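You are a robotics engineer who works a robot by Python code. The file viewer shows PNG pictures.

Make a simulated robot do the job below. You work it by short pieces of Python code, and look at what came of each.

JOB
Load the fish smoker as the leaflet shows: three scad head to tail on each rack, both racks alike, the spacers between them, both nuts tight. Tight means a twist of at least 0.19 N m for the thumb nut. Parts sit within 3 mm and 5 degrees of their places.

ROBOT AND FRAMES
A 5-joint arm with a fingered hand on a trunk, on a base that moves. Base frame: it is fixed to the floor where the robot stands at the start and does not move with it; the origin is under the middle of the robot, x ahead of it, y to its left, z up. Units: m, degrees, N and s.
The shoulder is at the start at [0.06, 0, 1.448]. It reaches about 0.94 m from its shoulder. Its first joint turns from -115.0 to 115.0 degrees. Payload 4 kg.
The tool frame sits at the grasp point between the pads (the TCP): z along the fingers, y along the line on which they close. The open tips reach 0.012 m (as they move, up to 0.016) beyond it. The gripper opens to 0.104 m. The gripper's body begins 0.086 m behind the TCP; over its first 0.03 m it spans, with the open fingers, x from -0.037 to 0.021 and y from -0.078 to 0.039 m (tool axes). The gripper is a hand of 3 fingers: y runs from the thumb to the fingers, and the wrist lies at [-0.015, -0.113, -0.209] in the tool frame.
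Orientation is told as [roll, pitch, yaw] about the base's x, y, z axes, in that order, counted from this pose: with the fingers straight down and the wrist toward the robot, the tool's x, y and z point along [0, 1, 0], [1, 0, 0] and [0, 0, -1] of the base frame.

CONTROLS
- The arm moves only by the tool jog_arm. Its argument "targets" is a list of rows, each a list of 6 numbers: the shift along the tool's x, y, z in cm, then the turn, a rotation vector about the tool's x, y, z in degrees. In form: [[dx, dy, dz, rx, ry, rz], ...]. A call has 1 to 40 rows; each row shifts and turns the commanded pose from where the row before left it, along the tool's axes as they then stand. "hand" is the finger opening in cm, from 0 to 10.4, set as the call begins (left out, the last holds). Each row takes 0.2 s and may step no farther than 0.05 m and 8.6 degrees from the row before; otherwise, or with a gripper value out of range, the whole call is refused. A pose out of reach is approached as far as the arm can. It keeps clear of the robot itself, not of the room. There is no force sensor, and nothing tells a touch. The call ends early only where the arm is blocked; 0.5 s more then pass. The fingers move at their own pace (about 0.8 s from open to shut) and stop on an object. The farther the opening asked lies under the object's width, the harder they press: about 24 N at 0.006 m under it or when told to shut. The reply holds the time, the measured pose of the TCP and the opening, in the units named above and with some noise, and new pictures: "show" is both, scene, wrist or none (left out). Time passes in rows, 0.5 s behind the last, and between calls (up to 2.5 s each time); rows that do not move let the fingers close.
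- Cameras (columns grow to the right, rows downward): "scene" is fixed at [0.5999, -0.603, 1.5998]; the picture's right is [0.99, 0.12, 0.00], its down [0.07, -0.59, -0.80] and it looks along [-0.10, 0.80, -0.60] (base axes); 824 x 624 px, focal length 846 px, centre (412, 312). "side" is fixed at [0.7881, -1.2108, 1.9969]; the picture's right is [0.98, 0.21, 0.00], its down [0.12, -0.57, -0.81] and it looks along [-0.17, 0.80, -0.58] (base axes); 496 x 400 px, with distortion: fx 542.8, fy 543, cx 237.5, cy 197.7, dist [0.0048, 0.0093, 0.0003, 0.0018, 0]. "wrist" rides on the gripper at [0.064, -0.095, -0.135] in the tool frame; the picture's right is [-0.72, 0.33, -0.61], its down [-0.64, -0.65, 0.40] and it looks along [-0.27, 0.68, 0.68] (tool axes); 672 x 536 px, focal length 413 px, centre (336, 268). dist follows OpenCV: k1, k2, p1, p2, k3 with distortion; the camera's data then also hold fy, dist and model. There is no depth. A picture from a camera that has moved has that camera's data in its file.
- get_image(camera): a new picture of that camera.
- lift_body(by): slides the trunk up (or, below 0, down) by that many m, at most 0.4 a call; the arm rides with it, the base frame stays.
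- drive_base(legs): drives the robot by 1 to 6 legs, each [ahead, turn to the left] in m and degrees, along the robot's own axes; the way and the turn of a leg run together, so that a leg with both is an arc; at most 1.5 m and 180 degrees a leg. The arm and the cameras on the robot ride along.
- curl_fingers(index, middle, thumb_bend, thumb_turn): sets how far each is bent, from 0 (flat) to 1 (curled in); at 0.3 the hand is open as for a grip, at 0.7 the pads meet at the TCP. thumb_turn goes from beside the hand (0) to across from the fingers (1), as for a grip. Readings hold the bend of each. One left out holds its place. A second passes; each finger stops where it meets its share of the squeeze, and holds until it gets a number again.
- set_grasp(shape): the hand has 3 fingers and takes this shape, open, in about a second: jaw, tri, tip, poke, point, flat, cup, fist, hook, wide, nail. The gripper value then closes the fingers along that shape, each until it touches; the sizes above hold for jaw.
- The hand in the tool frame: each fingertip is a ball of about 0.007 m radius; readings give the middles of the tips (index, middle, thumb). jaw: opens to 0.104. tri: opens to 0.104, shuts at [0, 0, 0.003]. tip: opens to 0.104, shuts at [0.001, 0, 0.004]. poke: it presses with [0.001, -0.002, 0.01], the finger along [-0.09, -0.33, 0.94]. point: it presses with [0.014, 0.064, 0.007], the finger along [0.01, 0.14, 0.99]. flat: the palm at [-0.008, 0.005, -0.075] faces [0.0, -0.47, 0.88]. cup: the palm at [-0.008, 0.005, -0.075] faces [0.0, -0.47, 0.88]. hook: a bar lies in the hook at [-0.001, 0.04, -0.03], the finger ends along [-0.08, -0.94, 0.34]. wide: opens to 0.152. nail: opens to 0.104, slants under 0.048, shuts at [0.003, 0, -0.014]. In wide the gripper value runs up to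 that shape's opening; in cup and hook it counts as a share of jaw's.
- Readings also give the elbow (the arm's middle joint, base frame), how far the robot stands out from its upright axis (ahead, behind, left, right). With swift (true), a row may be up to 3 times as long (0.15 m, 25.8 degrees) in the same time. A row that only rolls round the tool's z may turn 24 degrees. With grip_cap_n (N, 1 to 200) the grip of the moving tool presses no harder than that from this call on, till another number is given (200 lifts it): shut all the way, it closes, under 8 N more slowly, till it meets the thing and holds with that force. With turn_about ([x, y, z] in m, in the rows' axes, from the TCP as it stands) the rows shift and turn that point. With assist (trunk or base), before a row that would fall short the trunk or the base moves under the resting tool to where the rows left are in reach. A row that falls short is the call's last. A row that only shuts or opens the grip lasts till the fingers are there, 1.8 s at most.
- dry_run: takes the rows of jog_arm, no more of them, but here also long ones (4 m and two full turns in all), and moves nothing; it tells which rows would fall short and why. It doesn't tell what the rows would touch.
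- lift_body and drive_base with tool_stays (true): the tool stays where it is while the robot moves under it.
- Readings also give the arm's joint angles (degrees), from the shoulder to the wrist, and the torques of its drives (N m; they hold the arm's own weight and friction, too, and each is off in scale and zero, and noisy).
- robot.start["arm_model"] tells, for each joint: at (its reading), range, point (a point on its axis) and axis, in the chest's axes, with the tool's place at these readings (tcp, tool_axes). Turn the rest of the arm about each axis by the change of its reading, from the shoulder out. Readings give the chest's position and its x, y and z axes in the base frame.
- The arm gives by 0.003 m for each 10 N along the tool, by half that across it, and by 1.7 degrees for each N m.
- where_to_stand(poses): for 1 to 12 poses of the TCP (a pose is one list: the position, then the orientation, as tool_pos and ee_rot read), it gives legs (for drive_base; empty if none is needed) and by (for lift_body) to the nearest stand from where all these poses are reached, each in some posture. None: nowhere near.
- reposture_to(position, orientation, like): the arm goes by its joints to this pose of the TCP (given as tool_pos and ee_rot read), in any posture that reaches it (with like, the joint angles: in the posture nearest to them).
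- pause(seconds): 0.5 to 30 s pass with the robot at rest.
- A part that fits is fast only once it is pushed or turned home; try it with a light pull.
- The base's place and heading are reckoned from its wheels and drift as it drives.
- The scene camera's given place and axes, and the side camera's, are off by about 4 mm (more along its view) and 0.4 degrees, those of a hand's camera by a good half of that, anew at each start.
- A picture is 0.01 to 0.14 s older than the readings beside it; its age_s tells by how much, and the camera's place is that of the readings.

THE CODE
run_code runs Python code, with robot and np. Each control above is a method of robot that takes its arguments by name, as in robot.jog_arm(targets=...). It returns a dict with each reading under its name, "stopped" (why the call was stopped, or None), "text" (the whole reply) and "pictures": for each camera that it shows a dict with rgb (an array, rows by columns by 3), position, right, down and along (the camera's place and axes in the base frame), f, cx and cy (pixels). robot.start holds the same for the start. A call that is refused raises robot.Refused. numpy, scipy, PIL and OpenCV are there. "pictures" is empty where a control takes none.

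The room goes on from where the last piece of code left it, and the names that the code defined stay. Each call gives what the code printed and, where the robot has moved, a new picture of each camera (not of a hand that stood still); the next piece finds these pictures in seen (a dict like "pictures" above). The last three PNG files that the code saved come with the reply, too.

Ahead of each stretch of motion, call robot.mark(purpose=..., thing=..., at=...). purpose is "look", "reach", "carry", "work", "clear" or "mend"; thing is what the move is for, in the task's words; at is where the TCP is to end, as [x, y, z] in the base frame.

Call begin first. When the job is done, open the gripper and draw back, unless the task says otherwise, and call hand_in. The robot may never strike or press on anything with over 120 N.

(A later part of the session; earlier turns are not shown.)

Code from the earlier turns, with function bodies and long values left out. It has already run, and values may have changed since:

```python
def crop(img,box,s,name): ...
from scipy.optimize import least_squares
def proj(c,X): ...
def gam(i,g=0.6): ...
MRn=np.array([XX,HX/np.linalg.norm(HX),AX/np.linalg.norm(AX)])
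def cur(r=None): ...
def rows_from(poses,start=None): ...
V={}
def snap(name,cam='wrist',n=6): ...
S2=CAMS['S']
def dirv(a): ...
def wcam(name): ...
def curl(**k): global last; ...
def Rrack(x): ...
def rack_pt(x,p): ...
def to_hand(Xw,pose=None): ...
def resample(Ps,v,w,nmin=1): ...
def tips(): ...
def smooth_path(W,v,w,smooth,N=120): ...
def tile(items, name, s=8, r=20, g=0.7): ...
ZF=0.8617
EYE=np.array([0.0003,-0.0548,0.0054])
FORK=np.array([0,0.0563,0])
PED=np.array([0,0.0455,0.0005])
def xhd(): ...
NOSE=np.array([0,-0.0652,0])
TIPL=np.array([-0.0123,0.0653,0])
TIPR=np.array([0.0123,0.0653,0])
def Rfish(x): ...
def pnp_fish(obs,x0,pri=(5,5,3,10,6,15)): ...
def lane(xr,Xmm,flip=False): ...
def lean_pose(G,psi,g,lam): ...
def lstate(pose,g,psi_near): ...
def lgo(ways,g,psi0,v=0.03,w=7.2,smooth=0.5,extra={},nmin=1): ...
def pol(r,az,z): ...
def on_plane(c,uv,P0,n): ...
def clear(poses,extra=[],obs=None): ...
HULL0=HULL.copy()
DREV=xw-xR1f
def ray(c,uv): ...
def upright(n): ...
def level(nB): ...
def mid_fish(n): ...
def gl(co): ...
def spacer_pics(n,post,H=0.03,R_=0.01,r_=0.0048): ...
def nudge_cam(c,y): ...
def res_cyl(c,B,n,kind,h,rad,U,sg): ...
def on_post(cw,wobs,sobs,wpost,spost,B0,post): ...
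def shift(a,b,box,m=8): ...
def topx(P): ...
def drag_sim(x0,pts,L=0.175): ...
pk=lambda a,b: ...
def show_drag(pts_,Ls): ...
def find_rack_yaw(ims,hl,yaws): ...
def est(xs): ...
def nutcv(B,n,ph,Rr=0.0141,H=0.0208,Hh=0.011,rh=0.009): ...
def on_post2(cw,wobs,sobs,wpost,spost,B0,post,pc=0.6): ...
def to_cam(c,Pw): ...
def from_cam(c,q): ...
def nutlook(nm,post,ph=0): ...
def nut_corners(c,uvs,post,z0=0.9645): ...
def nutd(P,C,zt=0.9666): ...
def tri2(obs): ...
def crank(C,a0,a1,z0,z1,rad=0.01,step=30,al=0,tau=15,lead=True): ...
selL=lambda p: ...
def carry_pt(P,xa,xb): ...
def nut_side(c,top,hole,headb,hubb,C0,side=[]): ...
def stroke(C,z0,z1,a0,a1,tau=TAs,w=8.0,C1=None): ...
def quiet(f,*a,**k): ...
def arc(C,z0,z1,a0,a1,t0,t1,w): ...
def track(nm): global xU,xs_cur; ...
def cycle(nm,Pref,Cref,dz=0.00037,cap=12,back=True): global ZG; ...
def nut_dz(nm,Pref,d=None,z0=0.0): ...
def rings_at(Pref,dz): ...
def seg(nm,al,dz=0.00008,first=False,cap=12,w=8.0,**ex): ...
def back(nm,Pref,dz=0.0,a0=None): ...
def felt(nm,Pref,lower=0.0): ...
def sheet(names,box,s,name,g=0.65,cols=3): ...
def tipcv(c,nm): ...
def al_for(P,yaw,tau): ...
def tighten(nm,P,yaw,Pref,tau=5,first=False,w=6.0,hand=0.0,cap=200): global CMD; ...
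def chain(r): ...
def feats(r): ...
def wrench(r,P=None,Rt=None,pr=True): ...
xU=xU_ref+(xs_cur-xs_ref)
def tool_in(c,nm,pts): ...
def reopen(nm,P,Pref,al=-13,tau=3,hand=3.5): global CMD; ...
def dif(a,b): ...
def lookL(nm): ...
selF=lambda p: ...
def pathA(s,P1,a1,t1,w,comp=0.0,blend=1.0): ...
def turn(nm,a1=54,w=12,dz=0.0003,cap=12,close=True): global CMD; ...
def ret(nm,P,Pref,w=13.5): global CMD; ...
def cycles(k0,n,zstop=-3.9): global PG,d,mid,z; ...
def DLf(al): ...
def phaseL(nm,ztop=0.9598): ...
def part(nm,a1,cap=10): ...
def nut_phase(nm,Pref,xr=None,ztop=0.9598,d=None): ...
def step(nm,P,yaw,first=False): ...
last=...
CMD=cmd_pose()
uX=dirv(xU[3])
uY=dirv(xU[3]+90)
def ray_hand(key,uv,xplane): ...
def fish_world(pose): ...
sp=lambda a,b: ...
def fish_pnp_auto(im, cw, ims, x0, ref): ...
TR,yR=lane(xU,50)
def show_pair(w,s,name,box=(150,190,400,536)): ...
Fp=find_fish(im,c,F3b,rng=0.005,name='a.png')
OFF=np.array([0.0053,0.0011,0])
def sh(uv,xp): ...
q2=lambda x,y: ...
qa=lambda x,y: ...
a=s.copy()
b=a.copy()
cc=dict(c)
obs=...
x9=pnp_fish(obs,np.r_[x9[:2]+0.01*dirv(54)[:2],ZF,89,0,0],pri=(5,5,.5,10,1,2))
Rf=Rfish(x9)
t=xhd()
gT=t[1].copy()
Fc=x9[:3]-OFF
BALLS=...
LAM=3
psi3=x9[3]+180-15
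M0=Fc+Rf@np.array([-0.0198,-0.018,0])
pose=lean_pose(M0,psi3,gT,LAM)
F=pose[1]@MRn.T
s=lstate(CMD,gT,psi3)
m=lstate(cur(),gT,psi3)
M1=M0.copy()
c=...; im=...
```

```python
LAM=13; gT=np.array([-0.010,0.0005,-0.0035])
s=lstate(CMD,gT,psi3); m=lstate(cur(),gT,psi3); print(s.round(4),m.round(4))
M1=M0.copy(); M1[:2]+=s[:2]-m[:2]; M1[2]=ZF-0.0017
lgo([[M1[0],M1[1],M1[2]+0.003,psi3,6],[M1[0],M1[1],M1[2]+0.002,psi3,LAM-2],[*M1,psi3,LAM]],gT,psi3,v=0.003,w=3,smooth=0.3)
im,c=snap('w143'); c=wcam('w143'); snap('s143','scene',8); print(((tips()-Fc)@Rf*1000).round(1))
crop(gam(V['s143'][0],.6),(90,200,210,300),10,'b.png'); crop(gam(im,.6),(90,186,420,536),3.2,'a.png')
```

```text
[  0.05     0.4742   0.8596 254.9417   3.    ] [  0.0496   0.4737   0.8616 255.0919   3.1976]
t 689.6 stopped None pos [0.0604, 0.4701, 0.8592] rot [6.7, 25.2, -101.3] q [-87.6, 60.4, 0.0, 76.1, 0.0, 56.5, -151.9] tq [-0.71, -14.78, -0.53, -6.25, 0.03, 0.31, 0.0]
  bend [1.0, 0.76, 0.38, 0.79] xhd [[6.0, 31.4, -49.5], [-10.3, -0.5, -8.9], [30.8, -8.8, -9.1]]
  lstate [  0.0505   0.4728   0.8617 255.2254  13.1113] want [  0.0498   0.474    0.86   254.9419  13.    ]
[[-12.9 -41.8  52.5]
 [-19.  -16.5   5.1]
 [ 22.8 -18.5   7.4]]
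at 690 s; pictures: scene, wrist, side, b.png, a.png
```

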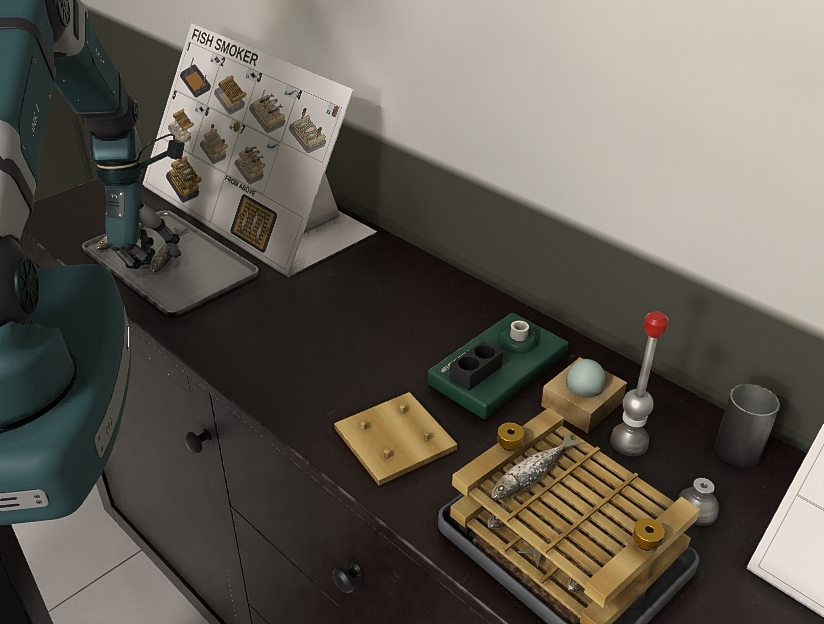

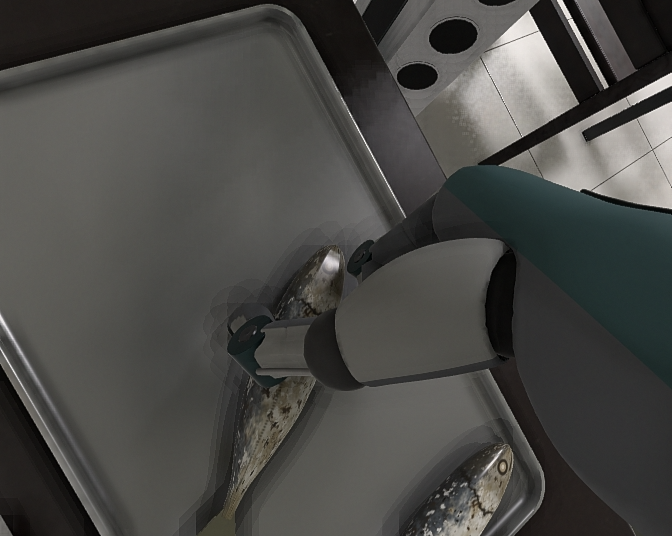

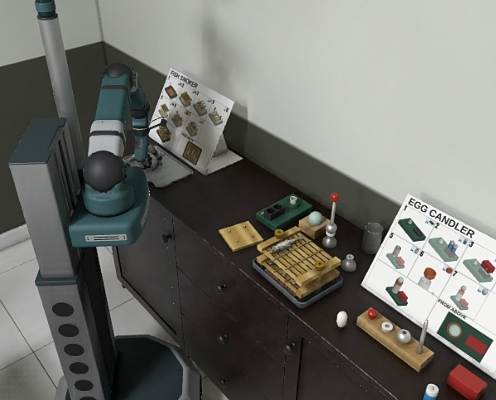

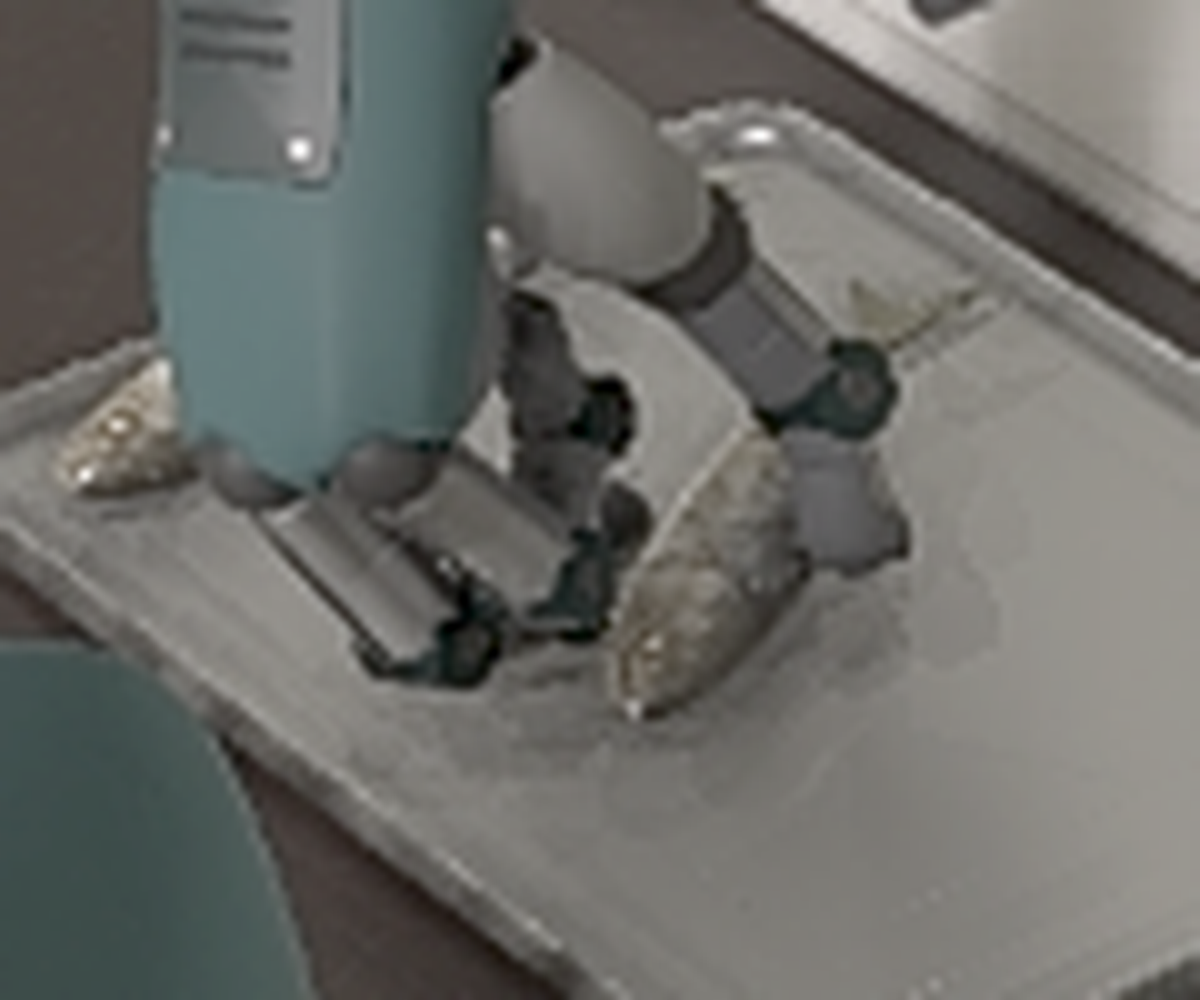

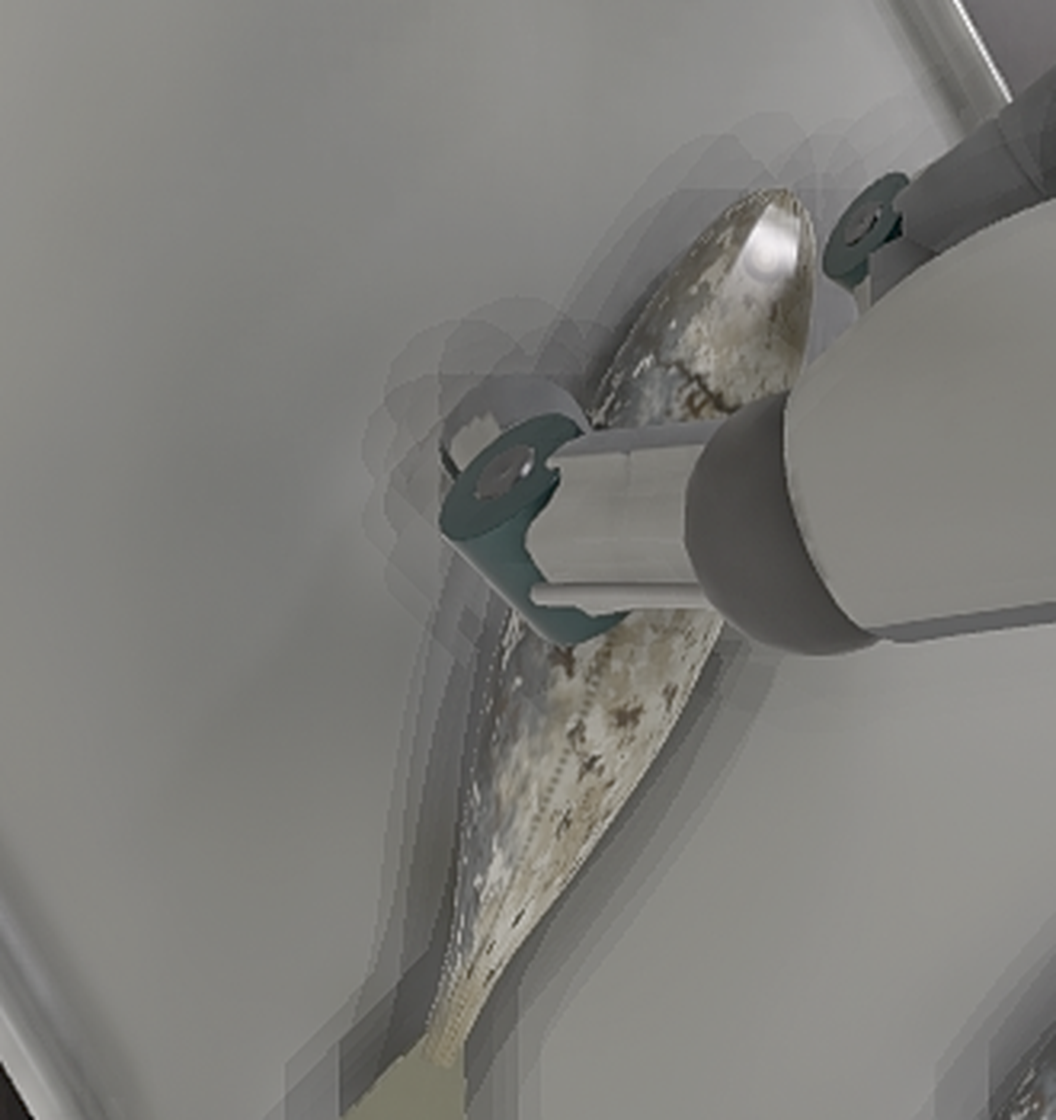

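```python
curl(middle=0.725); print(last['tool_pos'],last['joint torques']); print(((tips()-Fc)@Rf*1000).round(1))
snap('s144','scene',8); im,c=snap('w144'); c=wcam('w144')
crop(gam(V['s144'][0],.55),(115,230,195,285),15,'b.png')
```

```text
curl {'middle': 0.725} 
 690.5 [1.0, 0.75, 0.38, 0.79] [[6.0, 31.4, -49.5], [-10.0, -0.3, -5.5], [30.8, -8.8, -9.1]] 0.0466 None
[0.0609, 0.4712, 0.8594] [0.02, -13.7, -0.4, -4.23, 0.04, 0.44, -0.06]
[[-12.5 -40.9  52.6]
 [-18.1 -16.4   2. ]
 [ 23.3 -17.5   7.6]]
at 691 s; pictures: scene, wrist, side, b.png
```

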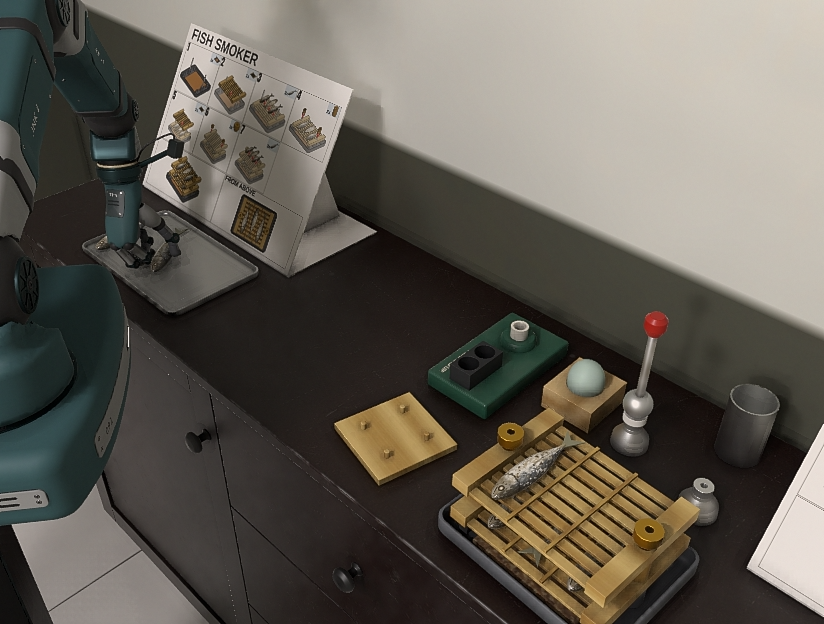

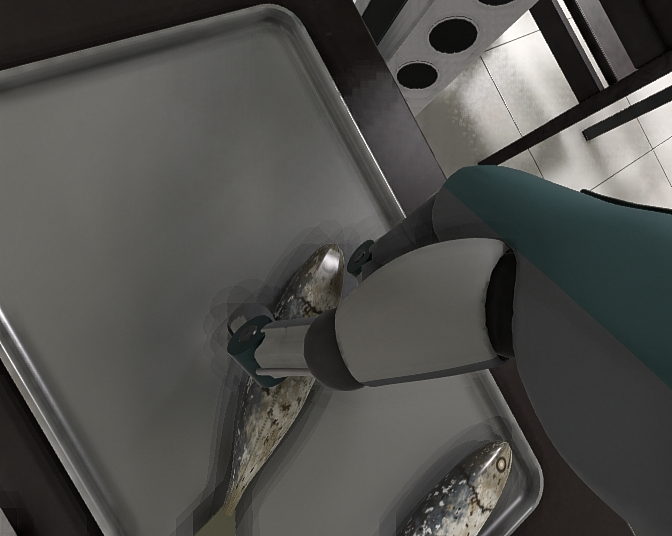

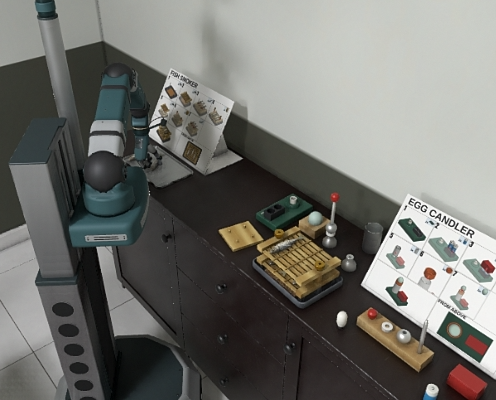

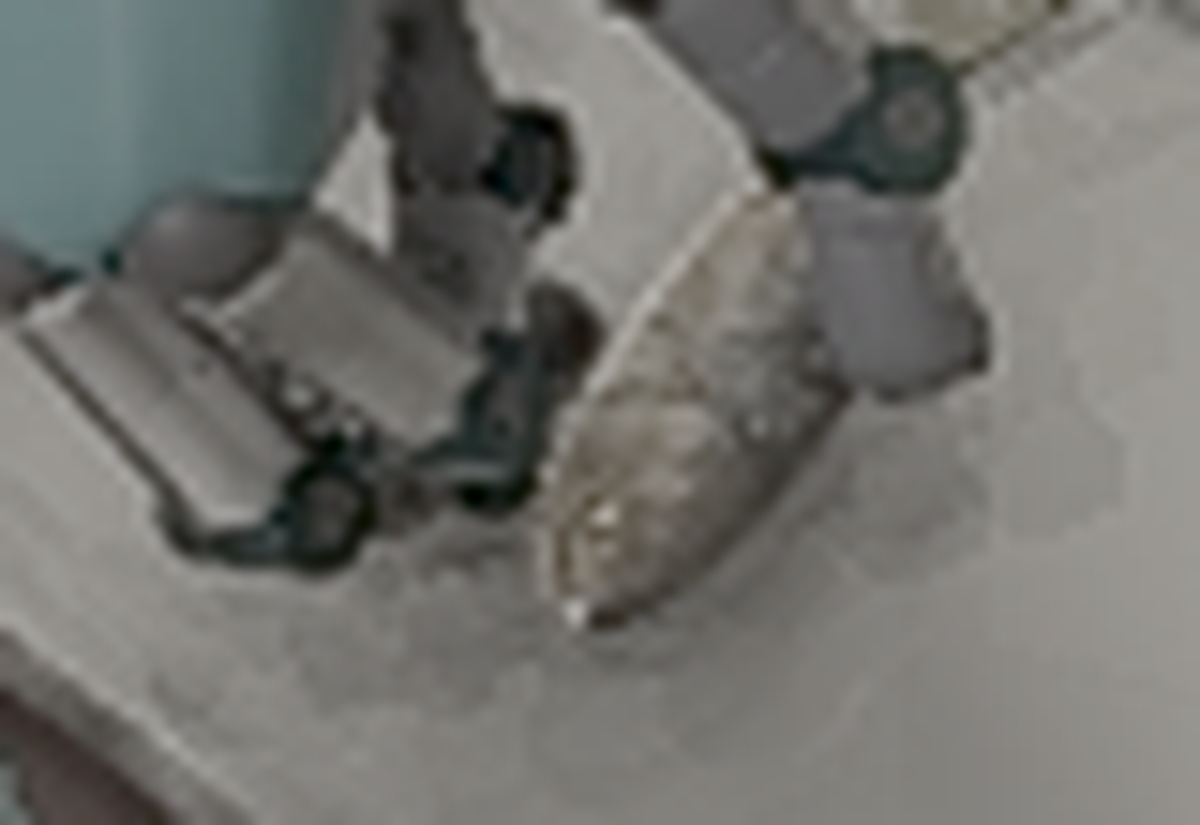

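```python
q3=lambda x,y:np.array([115+x/15,230+y/15])
p,R=cur(); F=R@MRn.T
# register the wrist camera on the scad itself (it lies flat at x9) and on the last scad's eye
E6=tri2([(S2,q2(120,428)),(dict(wcam('w141'),position=np.array(wcam('w141')['position'])+OFF),np.array([496,454.]))]); print('eye6',E6.round(4),'expected z',ZF+EYE[2])
pts=[(x9[:3]+Rf@NOSE,qa(782,188)-[0,1]),(x9[:3]+Rf@PED,qa(449,1030)),(E6,np.array([502.5,465.]))]
def fcam(d):
    o_=dict(c); o_['position']=np.array(c['position'])+d*1e-3; return o_
s_=least_squares(lambda d:np.concatenate([np.array(proj(fcam(d),P))-uv for P,uv in pts]),OFF*1000); print('cam offset',s_.x.round(1),s_.fun.round(1)); cc=fcam(s_.x)
P=tri2([(cc,qa(517,440)),(S2,q3(900,335))]); print('thumb tip',((P-x9[:3])@Rf*1000).round(1))
print('read tips with that offset',((tips()+s_.x*1e-3-x9[:3])@Rf*1000).round(1))
for nm,uv,xp in (('mtip',q3(550,335),-0.010),('mdip face',q3(490,465),-0.002),('mpip face',q3(328,512),-0.002)):
    P=on_plane(S2,uv,p+s_.x*1e-3+F[:,0]*xp,F[:,0]); print(nm,(to_hand(P-s_.x*1e-3)*1000).round(1),((P-x9[:3])@Rf*1000).round(1))
```

```text
eye6 [-0.0328  0.4875  0.8684] expected z 0.8671
cam offset [7.7 0.4 2. ] [ 2.   0.5 -1.1  1.6 -0.7 -2.5]
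thumb tip [ 20.2 -19.2   8.5]
read tips with that offset [[-10.  -41.6  54.6]
 [-15.7 -17.1   4. ]
 [ 25.7 -18.2   9.5]]
mtip [-10.    7.2  -8.7] [-17.7 -23.4   8.5]
mdip face [-2.  28.8 -2.6] [-15.3 -47.1   7.6]
mpip face [-2.  53.9 -6.4] [-21.9 -70.1  16.2]
at 691 s; pictures: none, as the robot has not moved
```

```python
LAM=20; gT=np.array([-0.010,-0.0003,-0.0045])
s=lstate(CMD,gT,psi3); m=lstate(cur(),gT,psi3); print(s.round(4),m.round(4))
M1=s[:3].copy(); M1+=Rf@np.array([-0.0012,0,0]); M1[2]=ZF-0.0027
lgo([[M1[0],M1[1],s[2]+0.001,psi3,LAM-3],[*M1,psi3,LAM]],gT,psi3,v=0.002,w=2.5,smooth=0.3)
print(((tips()-Fc)@Rf*1000).round(1))
curl(thumb_bend=0.70,thumb_turn=0.87); print(last['tool_pos'],last['joint torques']); print(((tips()-Fc)@Rf*1000).round(1))
im,c=snap('w145'); c=wcam('w145'); snap('s145','scene',8)
crop(gam(V['s145'][0],.6),(90,200,210,300),10,'b.png'); crop(gam(im,.6),(90,186,420,536),3.2,'a.png')
```

```text
[  0.05     0.4749   0.8608 254.9406  13.    ] [  0.0511   0.4749   0.8627 255.2057  12.9294]
t 691.6 stopped None pos [0.0602, 0.4712, 0.8609] rot [9.9, 19.1, -100.1] q [-87.6, 65.4, 0.0, 66.2, 0.0, 68.3, -151.8] tq [1.64, -12.49, -0.66, -3.41, 0.07, 0.24, 0.08]
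  bend [1.0, 0.74, 0.38, 0.79] xhd [[6.0, 31.4, -49.5], [-10.3, -0.6, -2.8], [30.8, -8.8, -9.1]]
  off 4.7 0.26 cmd moved by [ 0.5  0.2 -0.1]
  lstate [  0.0503   0.4752   0.8634 255.1533  19.8883] want [  0.0488   0.4749   0.859  254.9419  20.    ]
[[-14.8 -34.3  56. ]
 [-19.  -16.4   0.1]
 [ 22.3 -16.2   9.7]]
curl {'thumb_bend': 0.7, 'thumb_turn': 0.87} 
 692.6 [1.0, 0.74, 0.39, 0.84] [[6.0, 31.4, -49.5], [-11.2, -0.8, -2.9], [23.8, -8.4, -7.7]] 0.0452 None
[0.061, 0.4708, 0.8604] [-1.45, -11.85, -0.79, -3.67, 0.03, -0.12, -0.14]
[[-13.9 -34.8  55.5]
 [-19.  -16.4  -0.5]
 [ 16.4 -15.9   6.8]]
at 693 s; pictures: scene, wrist, side, b.png, a.png
```

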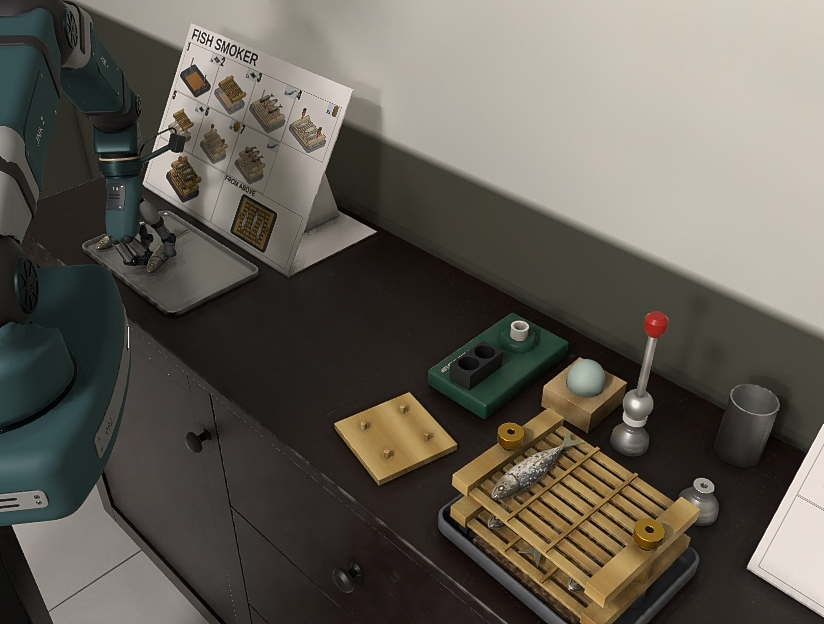

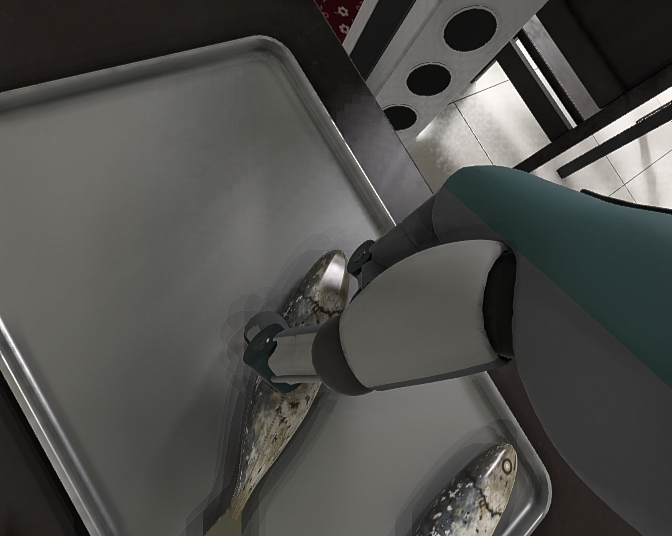

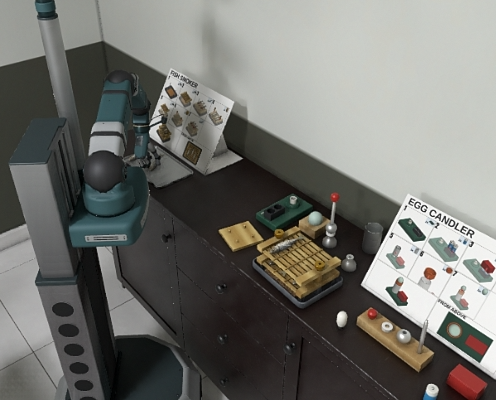

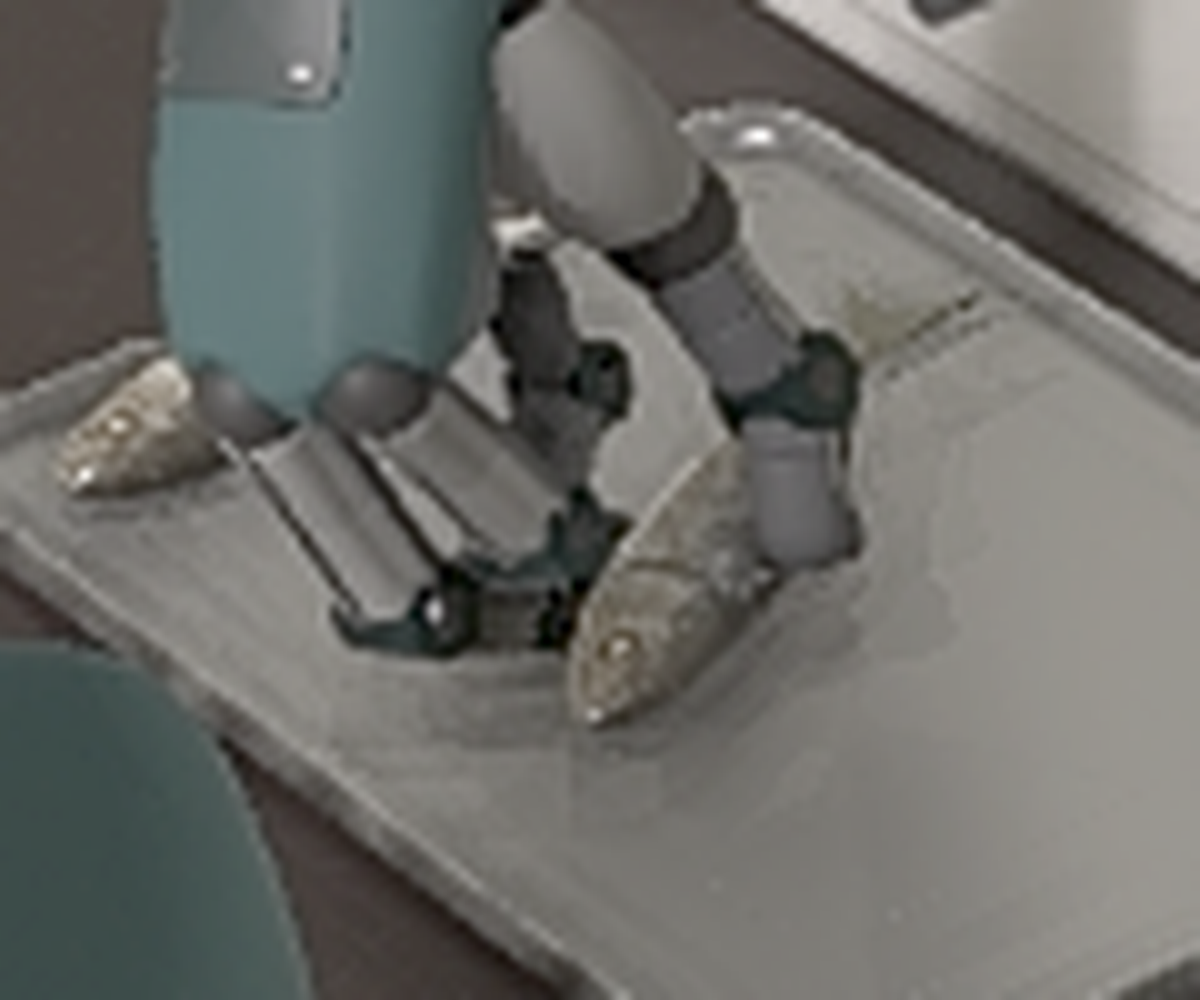

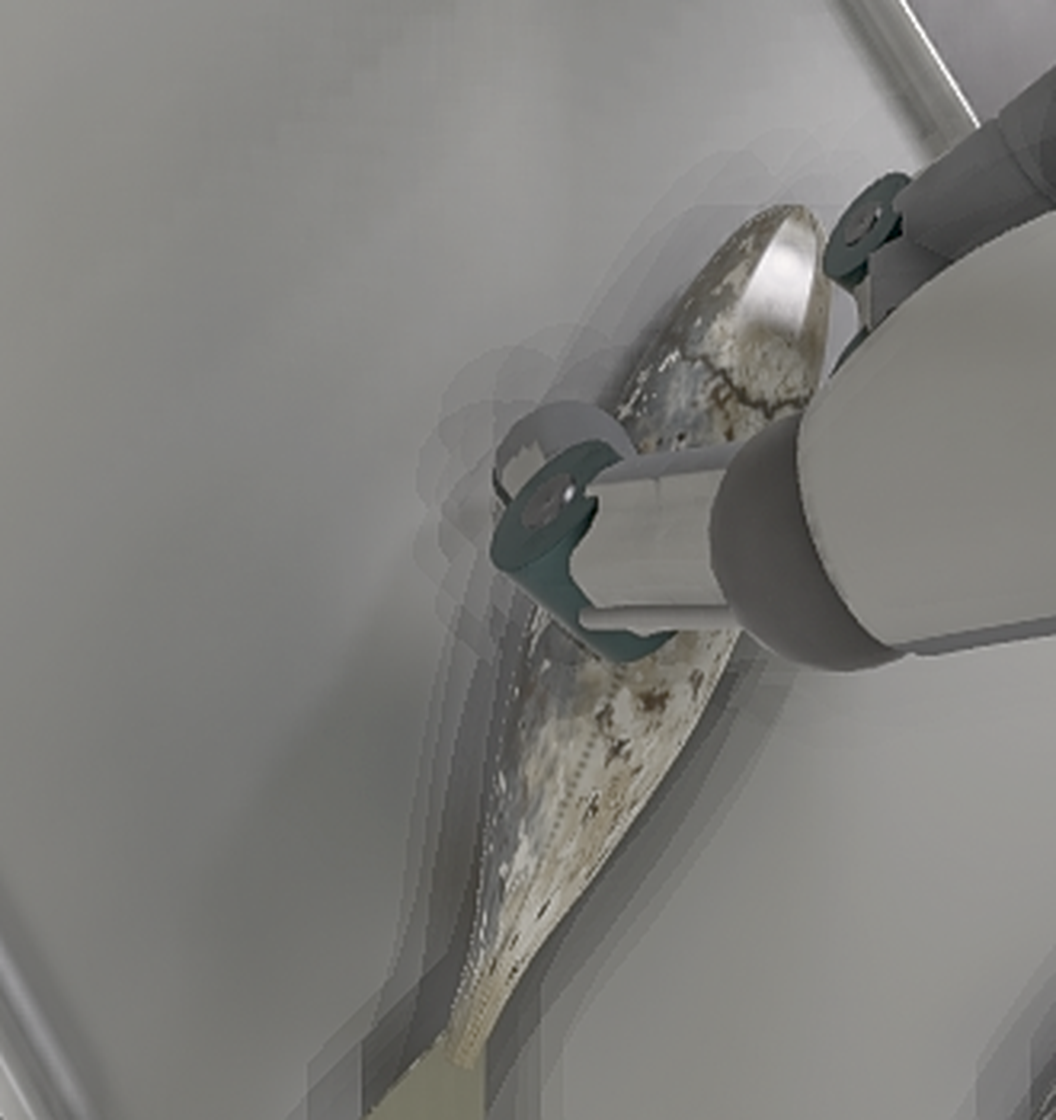

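```python
robot.mark(purpose='carry',thing='scad 5 to the right lane of the upper rack',at=[float(v) for v in TR+0.01*(-uX)-0.015*uY])
s=lstate(CMD,gT,psi3); m=lstate(cur(),gT,psi3)
lgo([[s[0],s[1],m[2]+0.004,s[3],s[4]],[s[0],s[1],m[2]+0.016,s[3],s[4]]],gT,psi3,v=0.004)
im,c=snap('w146'); c=wcam('w146'); snap('s146','scene',8)
crop(gam(V['s146'][0],.6),(90,200,210,300),10,'b.png'); crop(gam(im,.6),(90,186,420,536),3.2,'a.png')
```

```text
t 694.3 stopped None pos [0.0585, 0.4707, 0.8757] rot [9.9, 18.9, -100.3] q [-87.8, 63.4, 0.0, 67.4, 0.0, 69.3, -151.6] tq [0.61, -16.83, -0.62, -6.86, 0.04, 0.42, -0.02]
  bend [1.0, 0.72, 0.65, 0.9] xhd [[6.0, 31.4, -49.5], [-10.1, 1.4, 2.5], [22.2, -6.6, -5.6]]
  lstate [  0.0486   0.4748   0.8782 255.0016  20.072 ] want [  0.0493   0.4751   0.879  254.9239  20.0204]
at 694 s; pictures: scene, wrist, side, b.png, a.png
```

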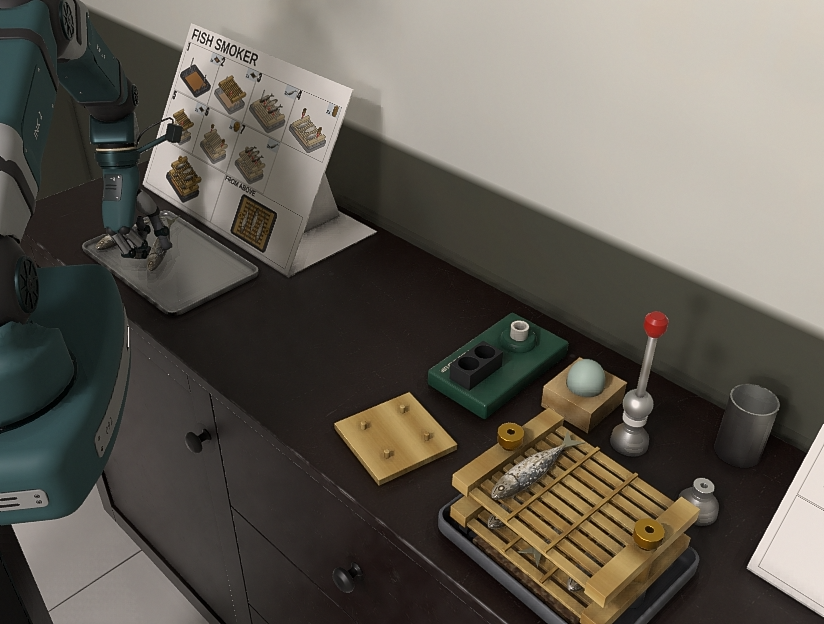

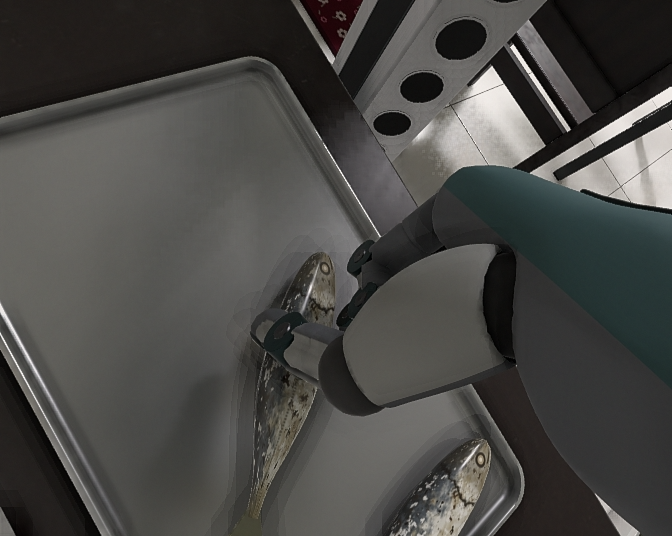

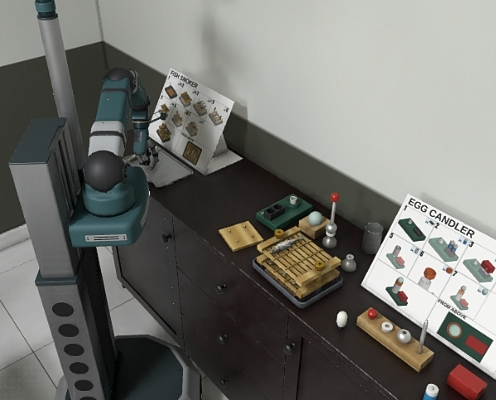

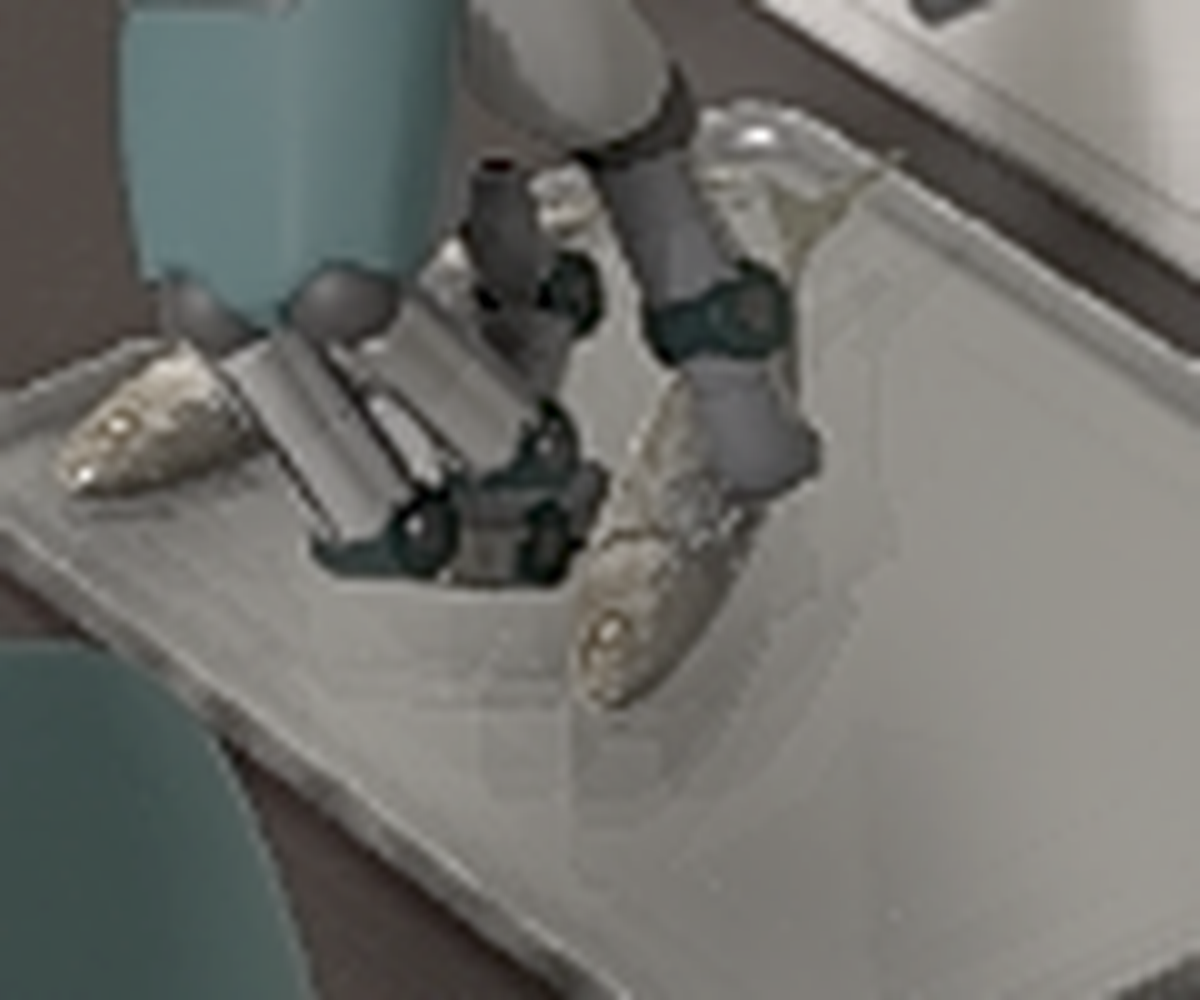

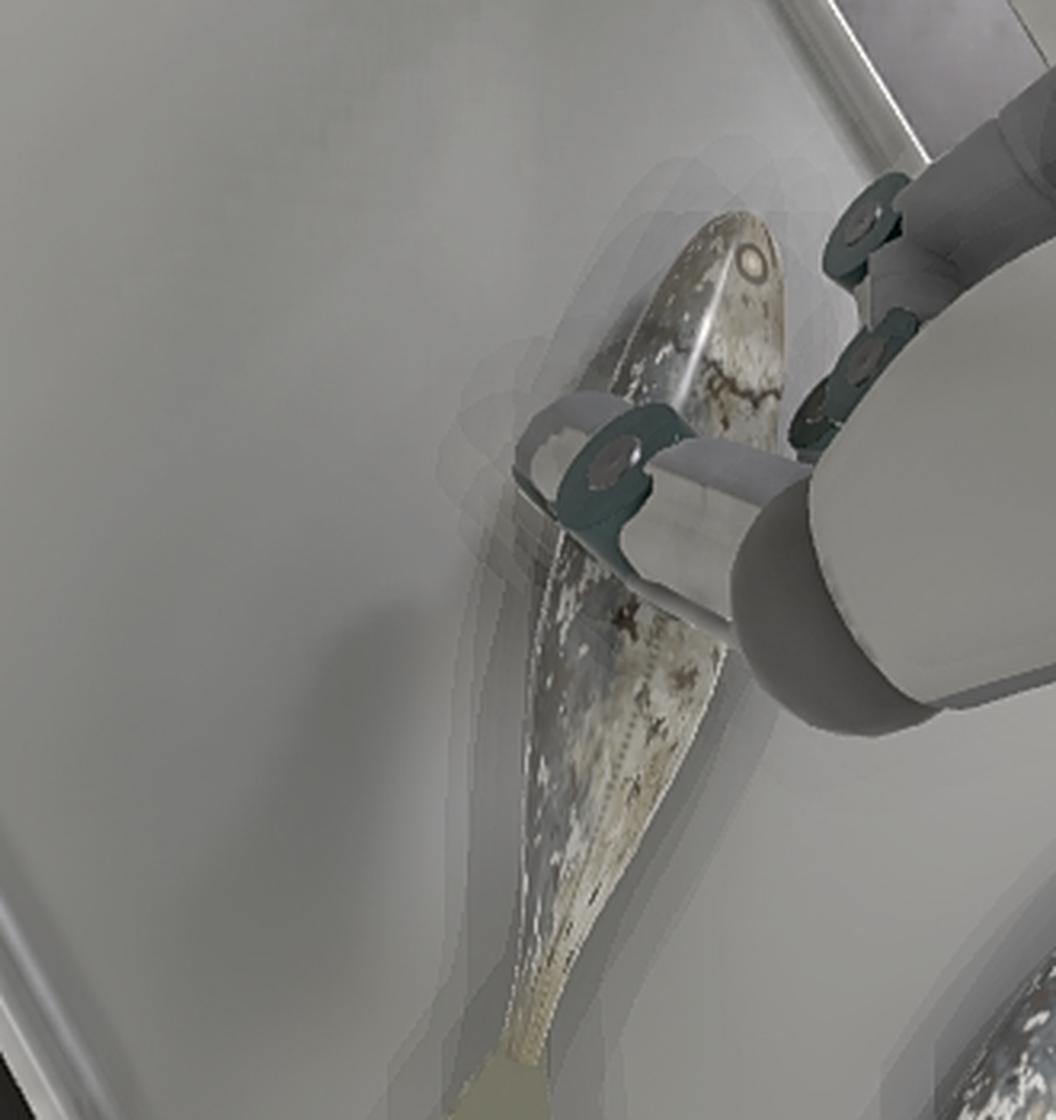

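```python
ims=V['s146'][0]
E6w=np.array([480.5,459.5]); 
pts=[(E6,E6w)]
def fcam(d):
    o_=dict(c); o_['position']=np.array(c['position'])+d*1e-3; return o_
s_=least_squares(lambda d:np.r_[np.concatenate([np.array(proj(fcam(d),P))-uv for P,uv in pts]),(d-OFF*1000)*0.3],OFF*1000); print('cam offset',s_.x.round(1)); cc=fcam(s_.x); off=s_.x*1e-3
obs=[(cc,EYE,qa(751,263),.5),(cc,PED,qa(527,1050),1.5),(cc,NOSE,qa(752,212),2),(S2,EYE,q2(610,637),.5),(S2,TIPR,q2(905,153),.7),(S2,TIPL,q2(765,175),1),(S2,FORK,q2(822,203),.7),(S2,NOSE,q2(600,700),1)]
x6=pnp_fish(obs,np.r_[x9[:2],0.873,95,10,-20],pri=(8,8,8,10,10,15)); print(x6.round(4)); Rf6=Rfish(x6)
print(((tips()+off-x6[:3])@Rf6*1000).round(1))
print('lowest', min((x6[:3]+Rf6@np.array([0,y,0]))[2]-r*1e-3 for y,r in ((-0.062,3.2),(-0.055,5.4),(-0.045,7),(-0.03,8.3),(-0.015,8.5))))
p,R=cur(); F=R@MRn.T; gI=to_hand(x6[:3]-off); RfH=F.T@Rf6; print((gI*1000).round(1))
tile([(im,proj(cc,x6[:3]+Rf6@q)) for q in (EYE,PED,NOSE)]+[(ims,proj(S2,x6[:3]+Rf6@q)) for q in (EYE,NOSE,TIPR,TIPL,FORK)],'a.png',s=8,r=20)
TR,yR=lane(xU,50)
t=xhd()
BALLS={'mtip':(t[1],7),'mdip':(np.array([-11,21,5])*1e-3,8),'mpip':(np.array([-11,50,-2])*1e-3,8.5),'ipip':(np.array([5,40,-12])*1e-3,8.5),'ttip':(t[2],7),'tip_j':(np.array([17,-3,-26])*1e-3,10),'tmp':(np.array([8,4,-58])*1e-3,12)}
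for L2 in (0,8,16,24,30):
    ps=-150.
    for it in range(4):
        xw=fish_world(lean_pose(TR,ps,gI,L2)); ps+=(yR-xw[3]+180)%360-180
    pose=lean_pose(TR,ps,gI,L2); F=pose[1]@MRn.T; print(L2,round(ps,1),fish_world(pose)[4:].round(1))
    for k,(q,r) in BALLS.items():
        w=(pose[0]+F@q-xU[:3])@Rrack(xU)*1000; print('     ',k,w.round(1),'bottom',round(w[2]-r,1),'to nut',round(np.hypot(np.hypot(w[0]-87.5,w[1])-14,max(0,w[2]-20))-r,1))
```

```text
cam offset [ 5.9 -0.1 -0.4]
res [ 0.6 -0.5 -0.9  1.3  0.   0.1  0.8  0.5 -0.7  0.4  0.1  0.1 -0.5 -0.2  0.5  1.6]
[  0.0681   0.4881   0.8763  92.5043  10.1278 -13.611 ]
[[  2.9 -20.3  61.5]
 [-14.2 -17.2   1.9]
 [ 19.8 -14.3   4. ]]
lowest 0.8612042883640139
[ -0.4 -16.8  -6.5]
0 -147.1 [29.8 -9.4]
      mtip [ 35.7 -14.7 -11.5] bottom -18.5 to nut 32.9
      mdip [ 29.4 -33.4 -13.9] bottom -21.9 to nut 45.0
      mpip [ 21.3 -61.2  -6.9] bottom -15.4 to nut 67.6
      ipip [ 39.5 -56.    3.1] bottom -5.4 to nut 51.3
      ttip [ 68.9 -16.   -3.3] bottom -10.3 to nut 3.5
      tip_j [ 62.9 -18.   17.1] bottom 7.1 to nut 6.5
      tmp [ 52.3 -22.2  49.1] bottom 37.1 to nut 28.1
8 -144.0 [24.5 -2.6]
      mtip [ 35.7 -16.2  -8.5] bottom -15.5 to nut 33.3
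      mdip [ 30.3 -35.3  -8.6] bottom -16.6 to nut 45.2
      mpip [ 24.7 -62.7   1.7] bottom -6.8 to nut 66.3
      ipip [ 43.4 -55.7   9.2] bottom 0.7 to nut 48.5
      ttip [ 69.6 -15.   -3.9] bottom -10.9 to nut 2.4
      tip_j [ 65.8 -15.4  17.1] bottom 7.1 to nut 2.6
      tmp [ 58.8 -17.1  50.3] bottom 38.3 to nut 24.0
16 -141.4 [19.5  4.1]
      mtip [ 35.9 -17.2  -5.5] bottom -12.5 to nut 33.4
      mdip [ 31.5 -36.4  -3.4] bottom -11.4 to nut 44.8
      mpip [ 28.3 -63.    9.8] bottom 1.3 to nut 63.9
      ipip [ 47.4 -54.6  14.5] bottom 6.0 to nut 45.3
      ttip [ 70.1 -14.3  -4.8] bottom -11.8 to nut 1.6
      tip_j [ 68.6 -13.   16.5] bottom 6.5 to nut -1.1
      tmp [ 65.3 -11.9  50.2] bottom 38.2 to nut 20.3
24 -139.3 [14.7 10.9]
      mtip [ 36.4 -17.8  -2.5] bottom -9.5 to nut 33.2
      mdip [ 32.9 -36.9   1.7] bottom -6.3 to nut 43.9
      mpip [ 32.3 -62.3  17.3] bottom 8.8 to nut 60.8
      ipip [ 51.4 -53.   19.1] bottom 10.6 to nut 41.6
      ttip [ 70.2 -13.9  -5.9] bottom -12.9 to nut 1.1
      tip_j [ 71.1 -10.7  15.2] bottom 5.2 to nut -4.4
      tmp [71.4 -6.9 49. ] bottom 37.0 to nut 17.2
30 -138.1 [11.1 15.8]
      mtip [ 36.8 -18.   -0.2] bottom -7.2 to nut 32.8
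      mdip [ 34.1 -36.8   5.4] bottom -2.6 to nut 42.8
      mpip [ 35.3 -61.2  22.5] bottom 14.0 to nut 58.0
      ipip [ 54.4 -51.5  22.2] bottom 13.7 to nut 38.8
      ttip [ 70.2 -13.7  -6.7] bottom -13.7 to nut 1.1
      tip_j [72.7 -9.3 14. ] bottom 4.0 to nut -6.5
      tmp [75.8 -3.3 47.3] bottom 35.3 to nut 15.4
at 694 s; pictures: a.png
```

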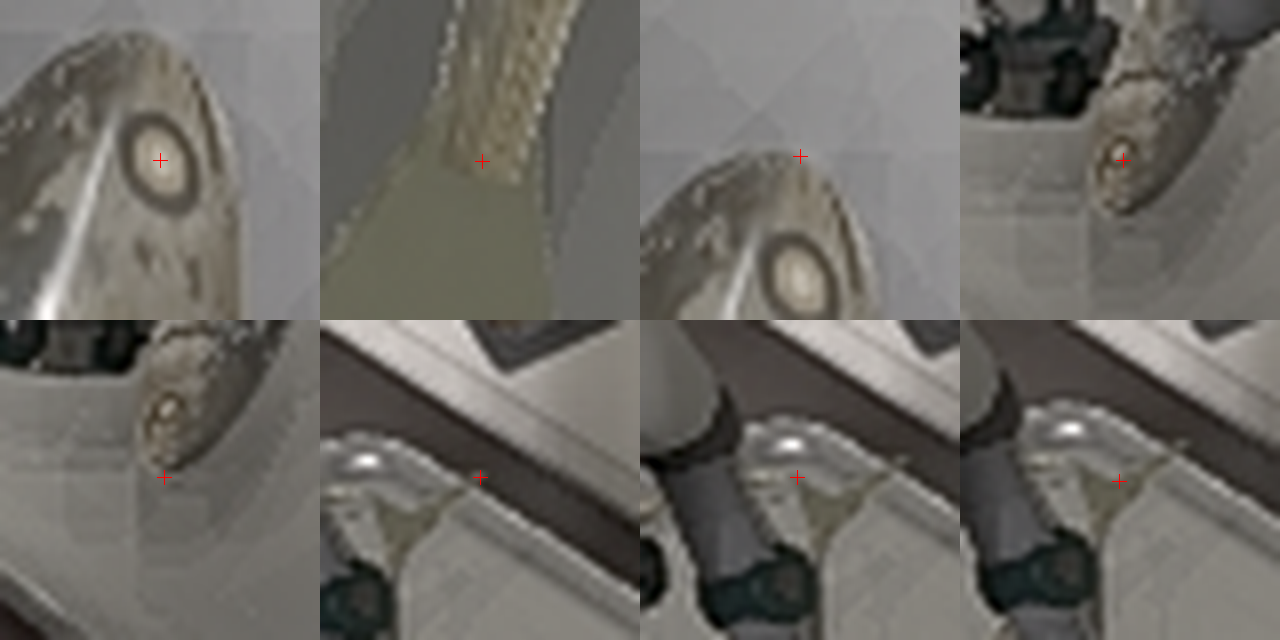

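```python
gC=gI+RfH@np.array([0,-0.0157,0.003])      # middle of the pinch in the hand frame
fishpts=np.array([gI+RfH@np.array([0,d,-0.006 if -0.056<d<0.01 else 0]) for d in np.linspace(-0.066,0.066,12)]+[gI+RfH@TIPL,gI+RfH@TIPR])
HULL=np.vstack([[BALLS[k][0] for k in BALLS],HULL0[4:8],HULL0[11:]])
L2=15; psiT=-141.7
C0=rack_pt(xU,(49.0,-15.7,0.5))+np.r_[DREV[:2],0]; print(C0,DREV*1000)
s=lstate(CMD,gC,psi3); print(s.round(4))
ways=[pol(0.55,99,0.915)+[243,16],pol(0.52,90,0.95)+[190,8],pol(0.495,74,0.97)+[120,4],pol(0.485,52,0.995)+[30,4],pol(0.50,27,1.015)+[-70,8],pol(0.54,7,1.015)+[-130,13],[C0[0],C0[1],0.995,psiT,L2],[C0[0],C0[1],C0[2]+0.024,psiT,L2]]
D=smooth_path([s]+ways,0.028,12.5,0.5,N=200); poses=resample([lean_pose(a[:3],a[3],gC,a[4]) for a in D],0.028,12.5,1)
cl=clear(poses,[fishpts]); print(len(poses),cl)
for i in (0,1,2,3): print([ (p+fishpts@(R@MRn.T).T)[:,2].min().round(3) for p,R in poses[i*11:i*11+11]])
print(robot.dry_run(targets=rows_from(poses[:40],CMD))['text'][:200])
```

```text
[ 0.7172 -0.0513  0.9405] [  -6.154     0.406     1.0927   15.1984 -442.1671   30.0283]
[  0.0628   0.4726   0.8775 254.9227  20.0204]
38 {'leaf': (np.float64(61.4), 12), 'rod': (np.float64(77.2), 31), 'posts': (np.float64(16.6), 37)}
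[np.float64(0.879), np.float64(0.895), np.float64(0.903), np.float64(0.908), np.float64(0.913), np.float64(0.919), np.float64(0.924), np.float64(0.927), np.float64(0.93), np.float64(0.932), np.float64(0.935)]
[np.float64(0.938), np.float64(0.942), np.float64(0.945), np.float64(0.948), np.float64(0.952), np.float64(0.955), np.float64(0.959), np.float64(0.962), np.float64(0.966), np.float64(0.968), np.float64(0.971)]
[np.float64(0.973), np.float64(0.976), np.float64(0.979), np.float64(0.982), np.float64(0.985), np.float64(0.987), np.float64(0.988), np.float64(0.988), np.float64(0.989), np.float64(0.99), np.float64(0.991)]
[np.float64(0.99), np.float64(0.986), np.float64(0.977), np.float64(0.962), np.float64(0.943)]
every row is in reach
fingertips at the last pose, as now bent (base frame): [[0.706, -0.073, 1.018], [0.706, -0.043, 0.964], [0.732, -0.064, 0.965]]
at 694 s; pictures: scene, wrist, side
```

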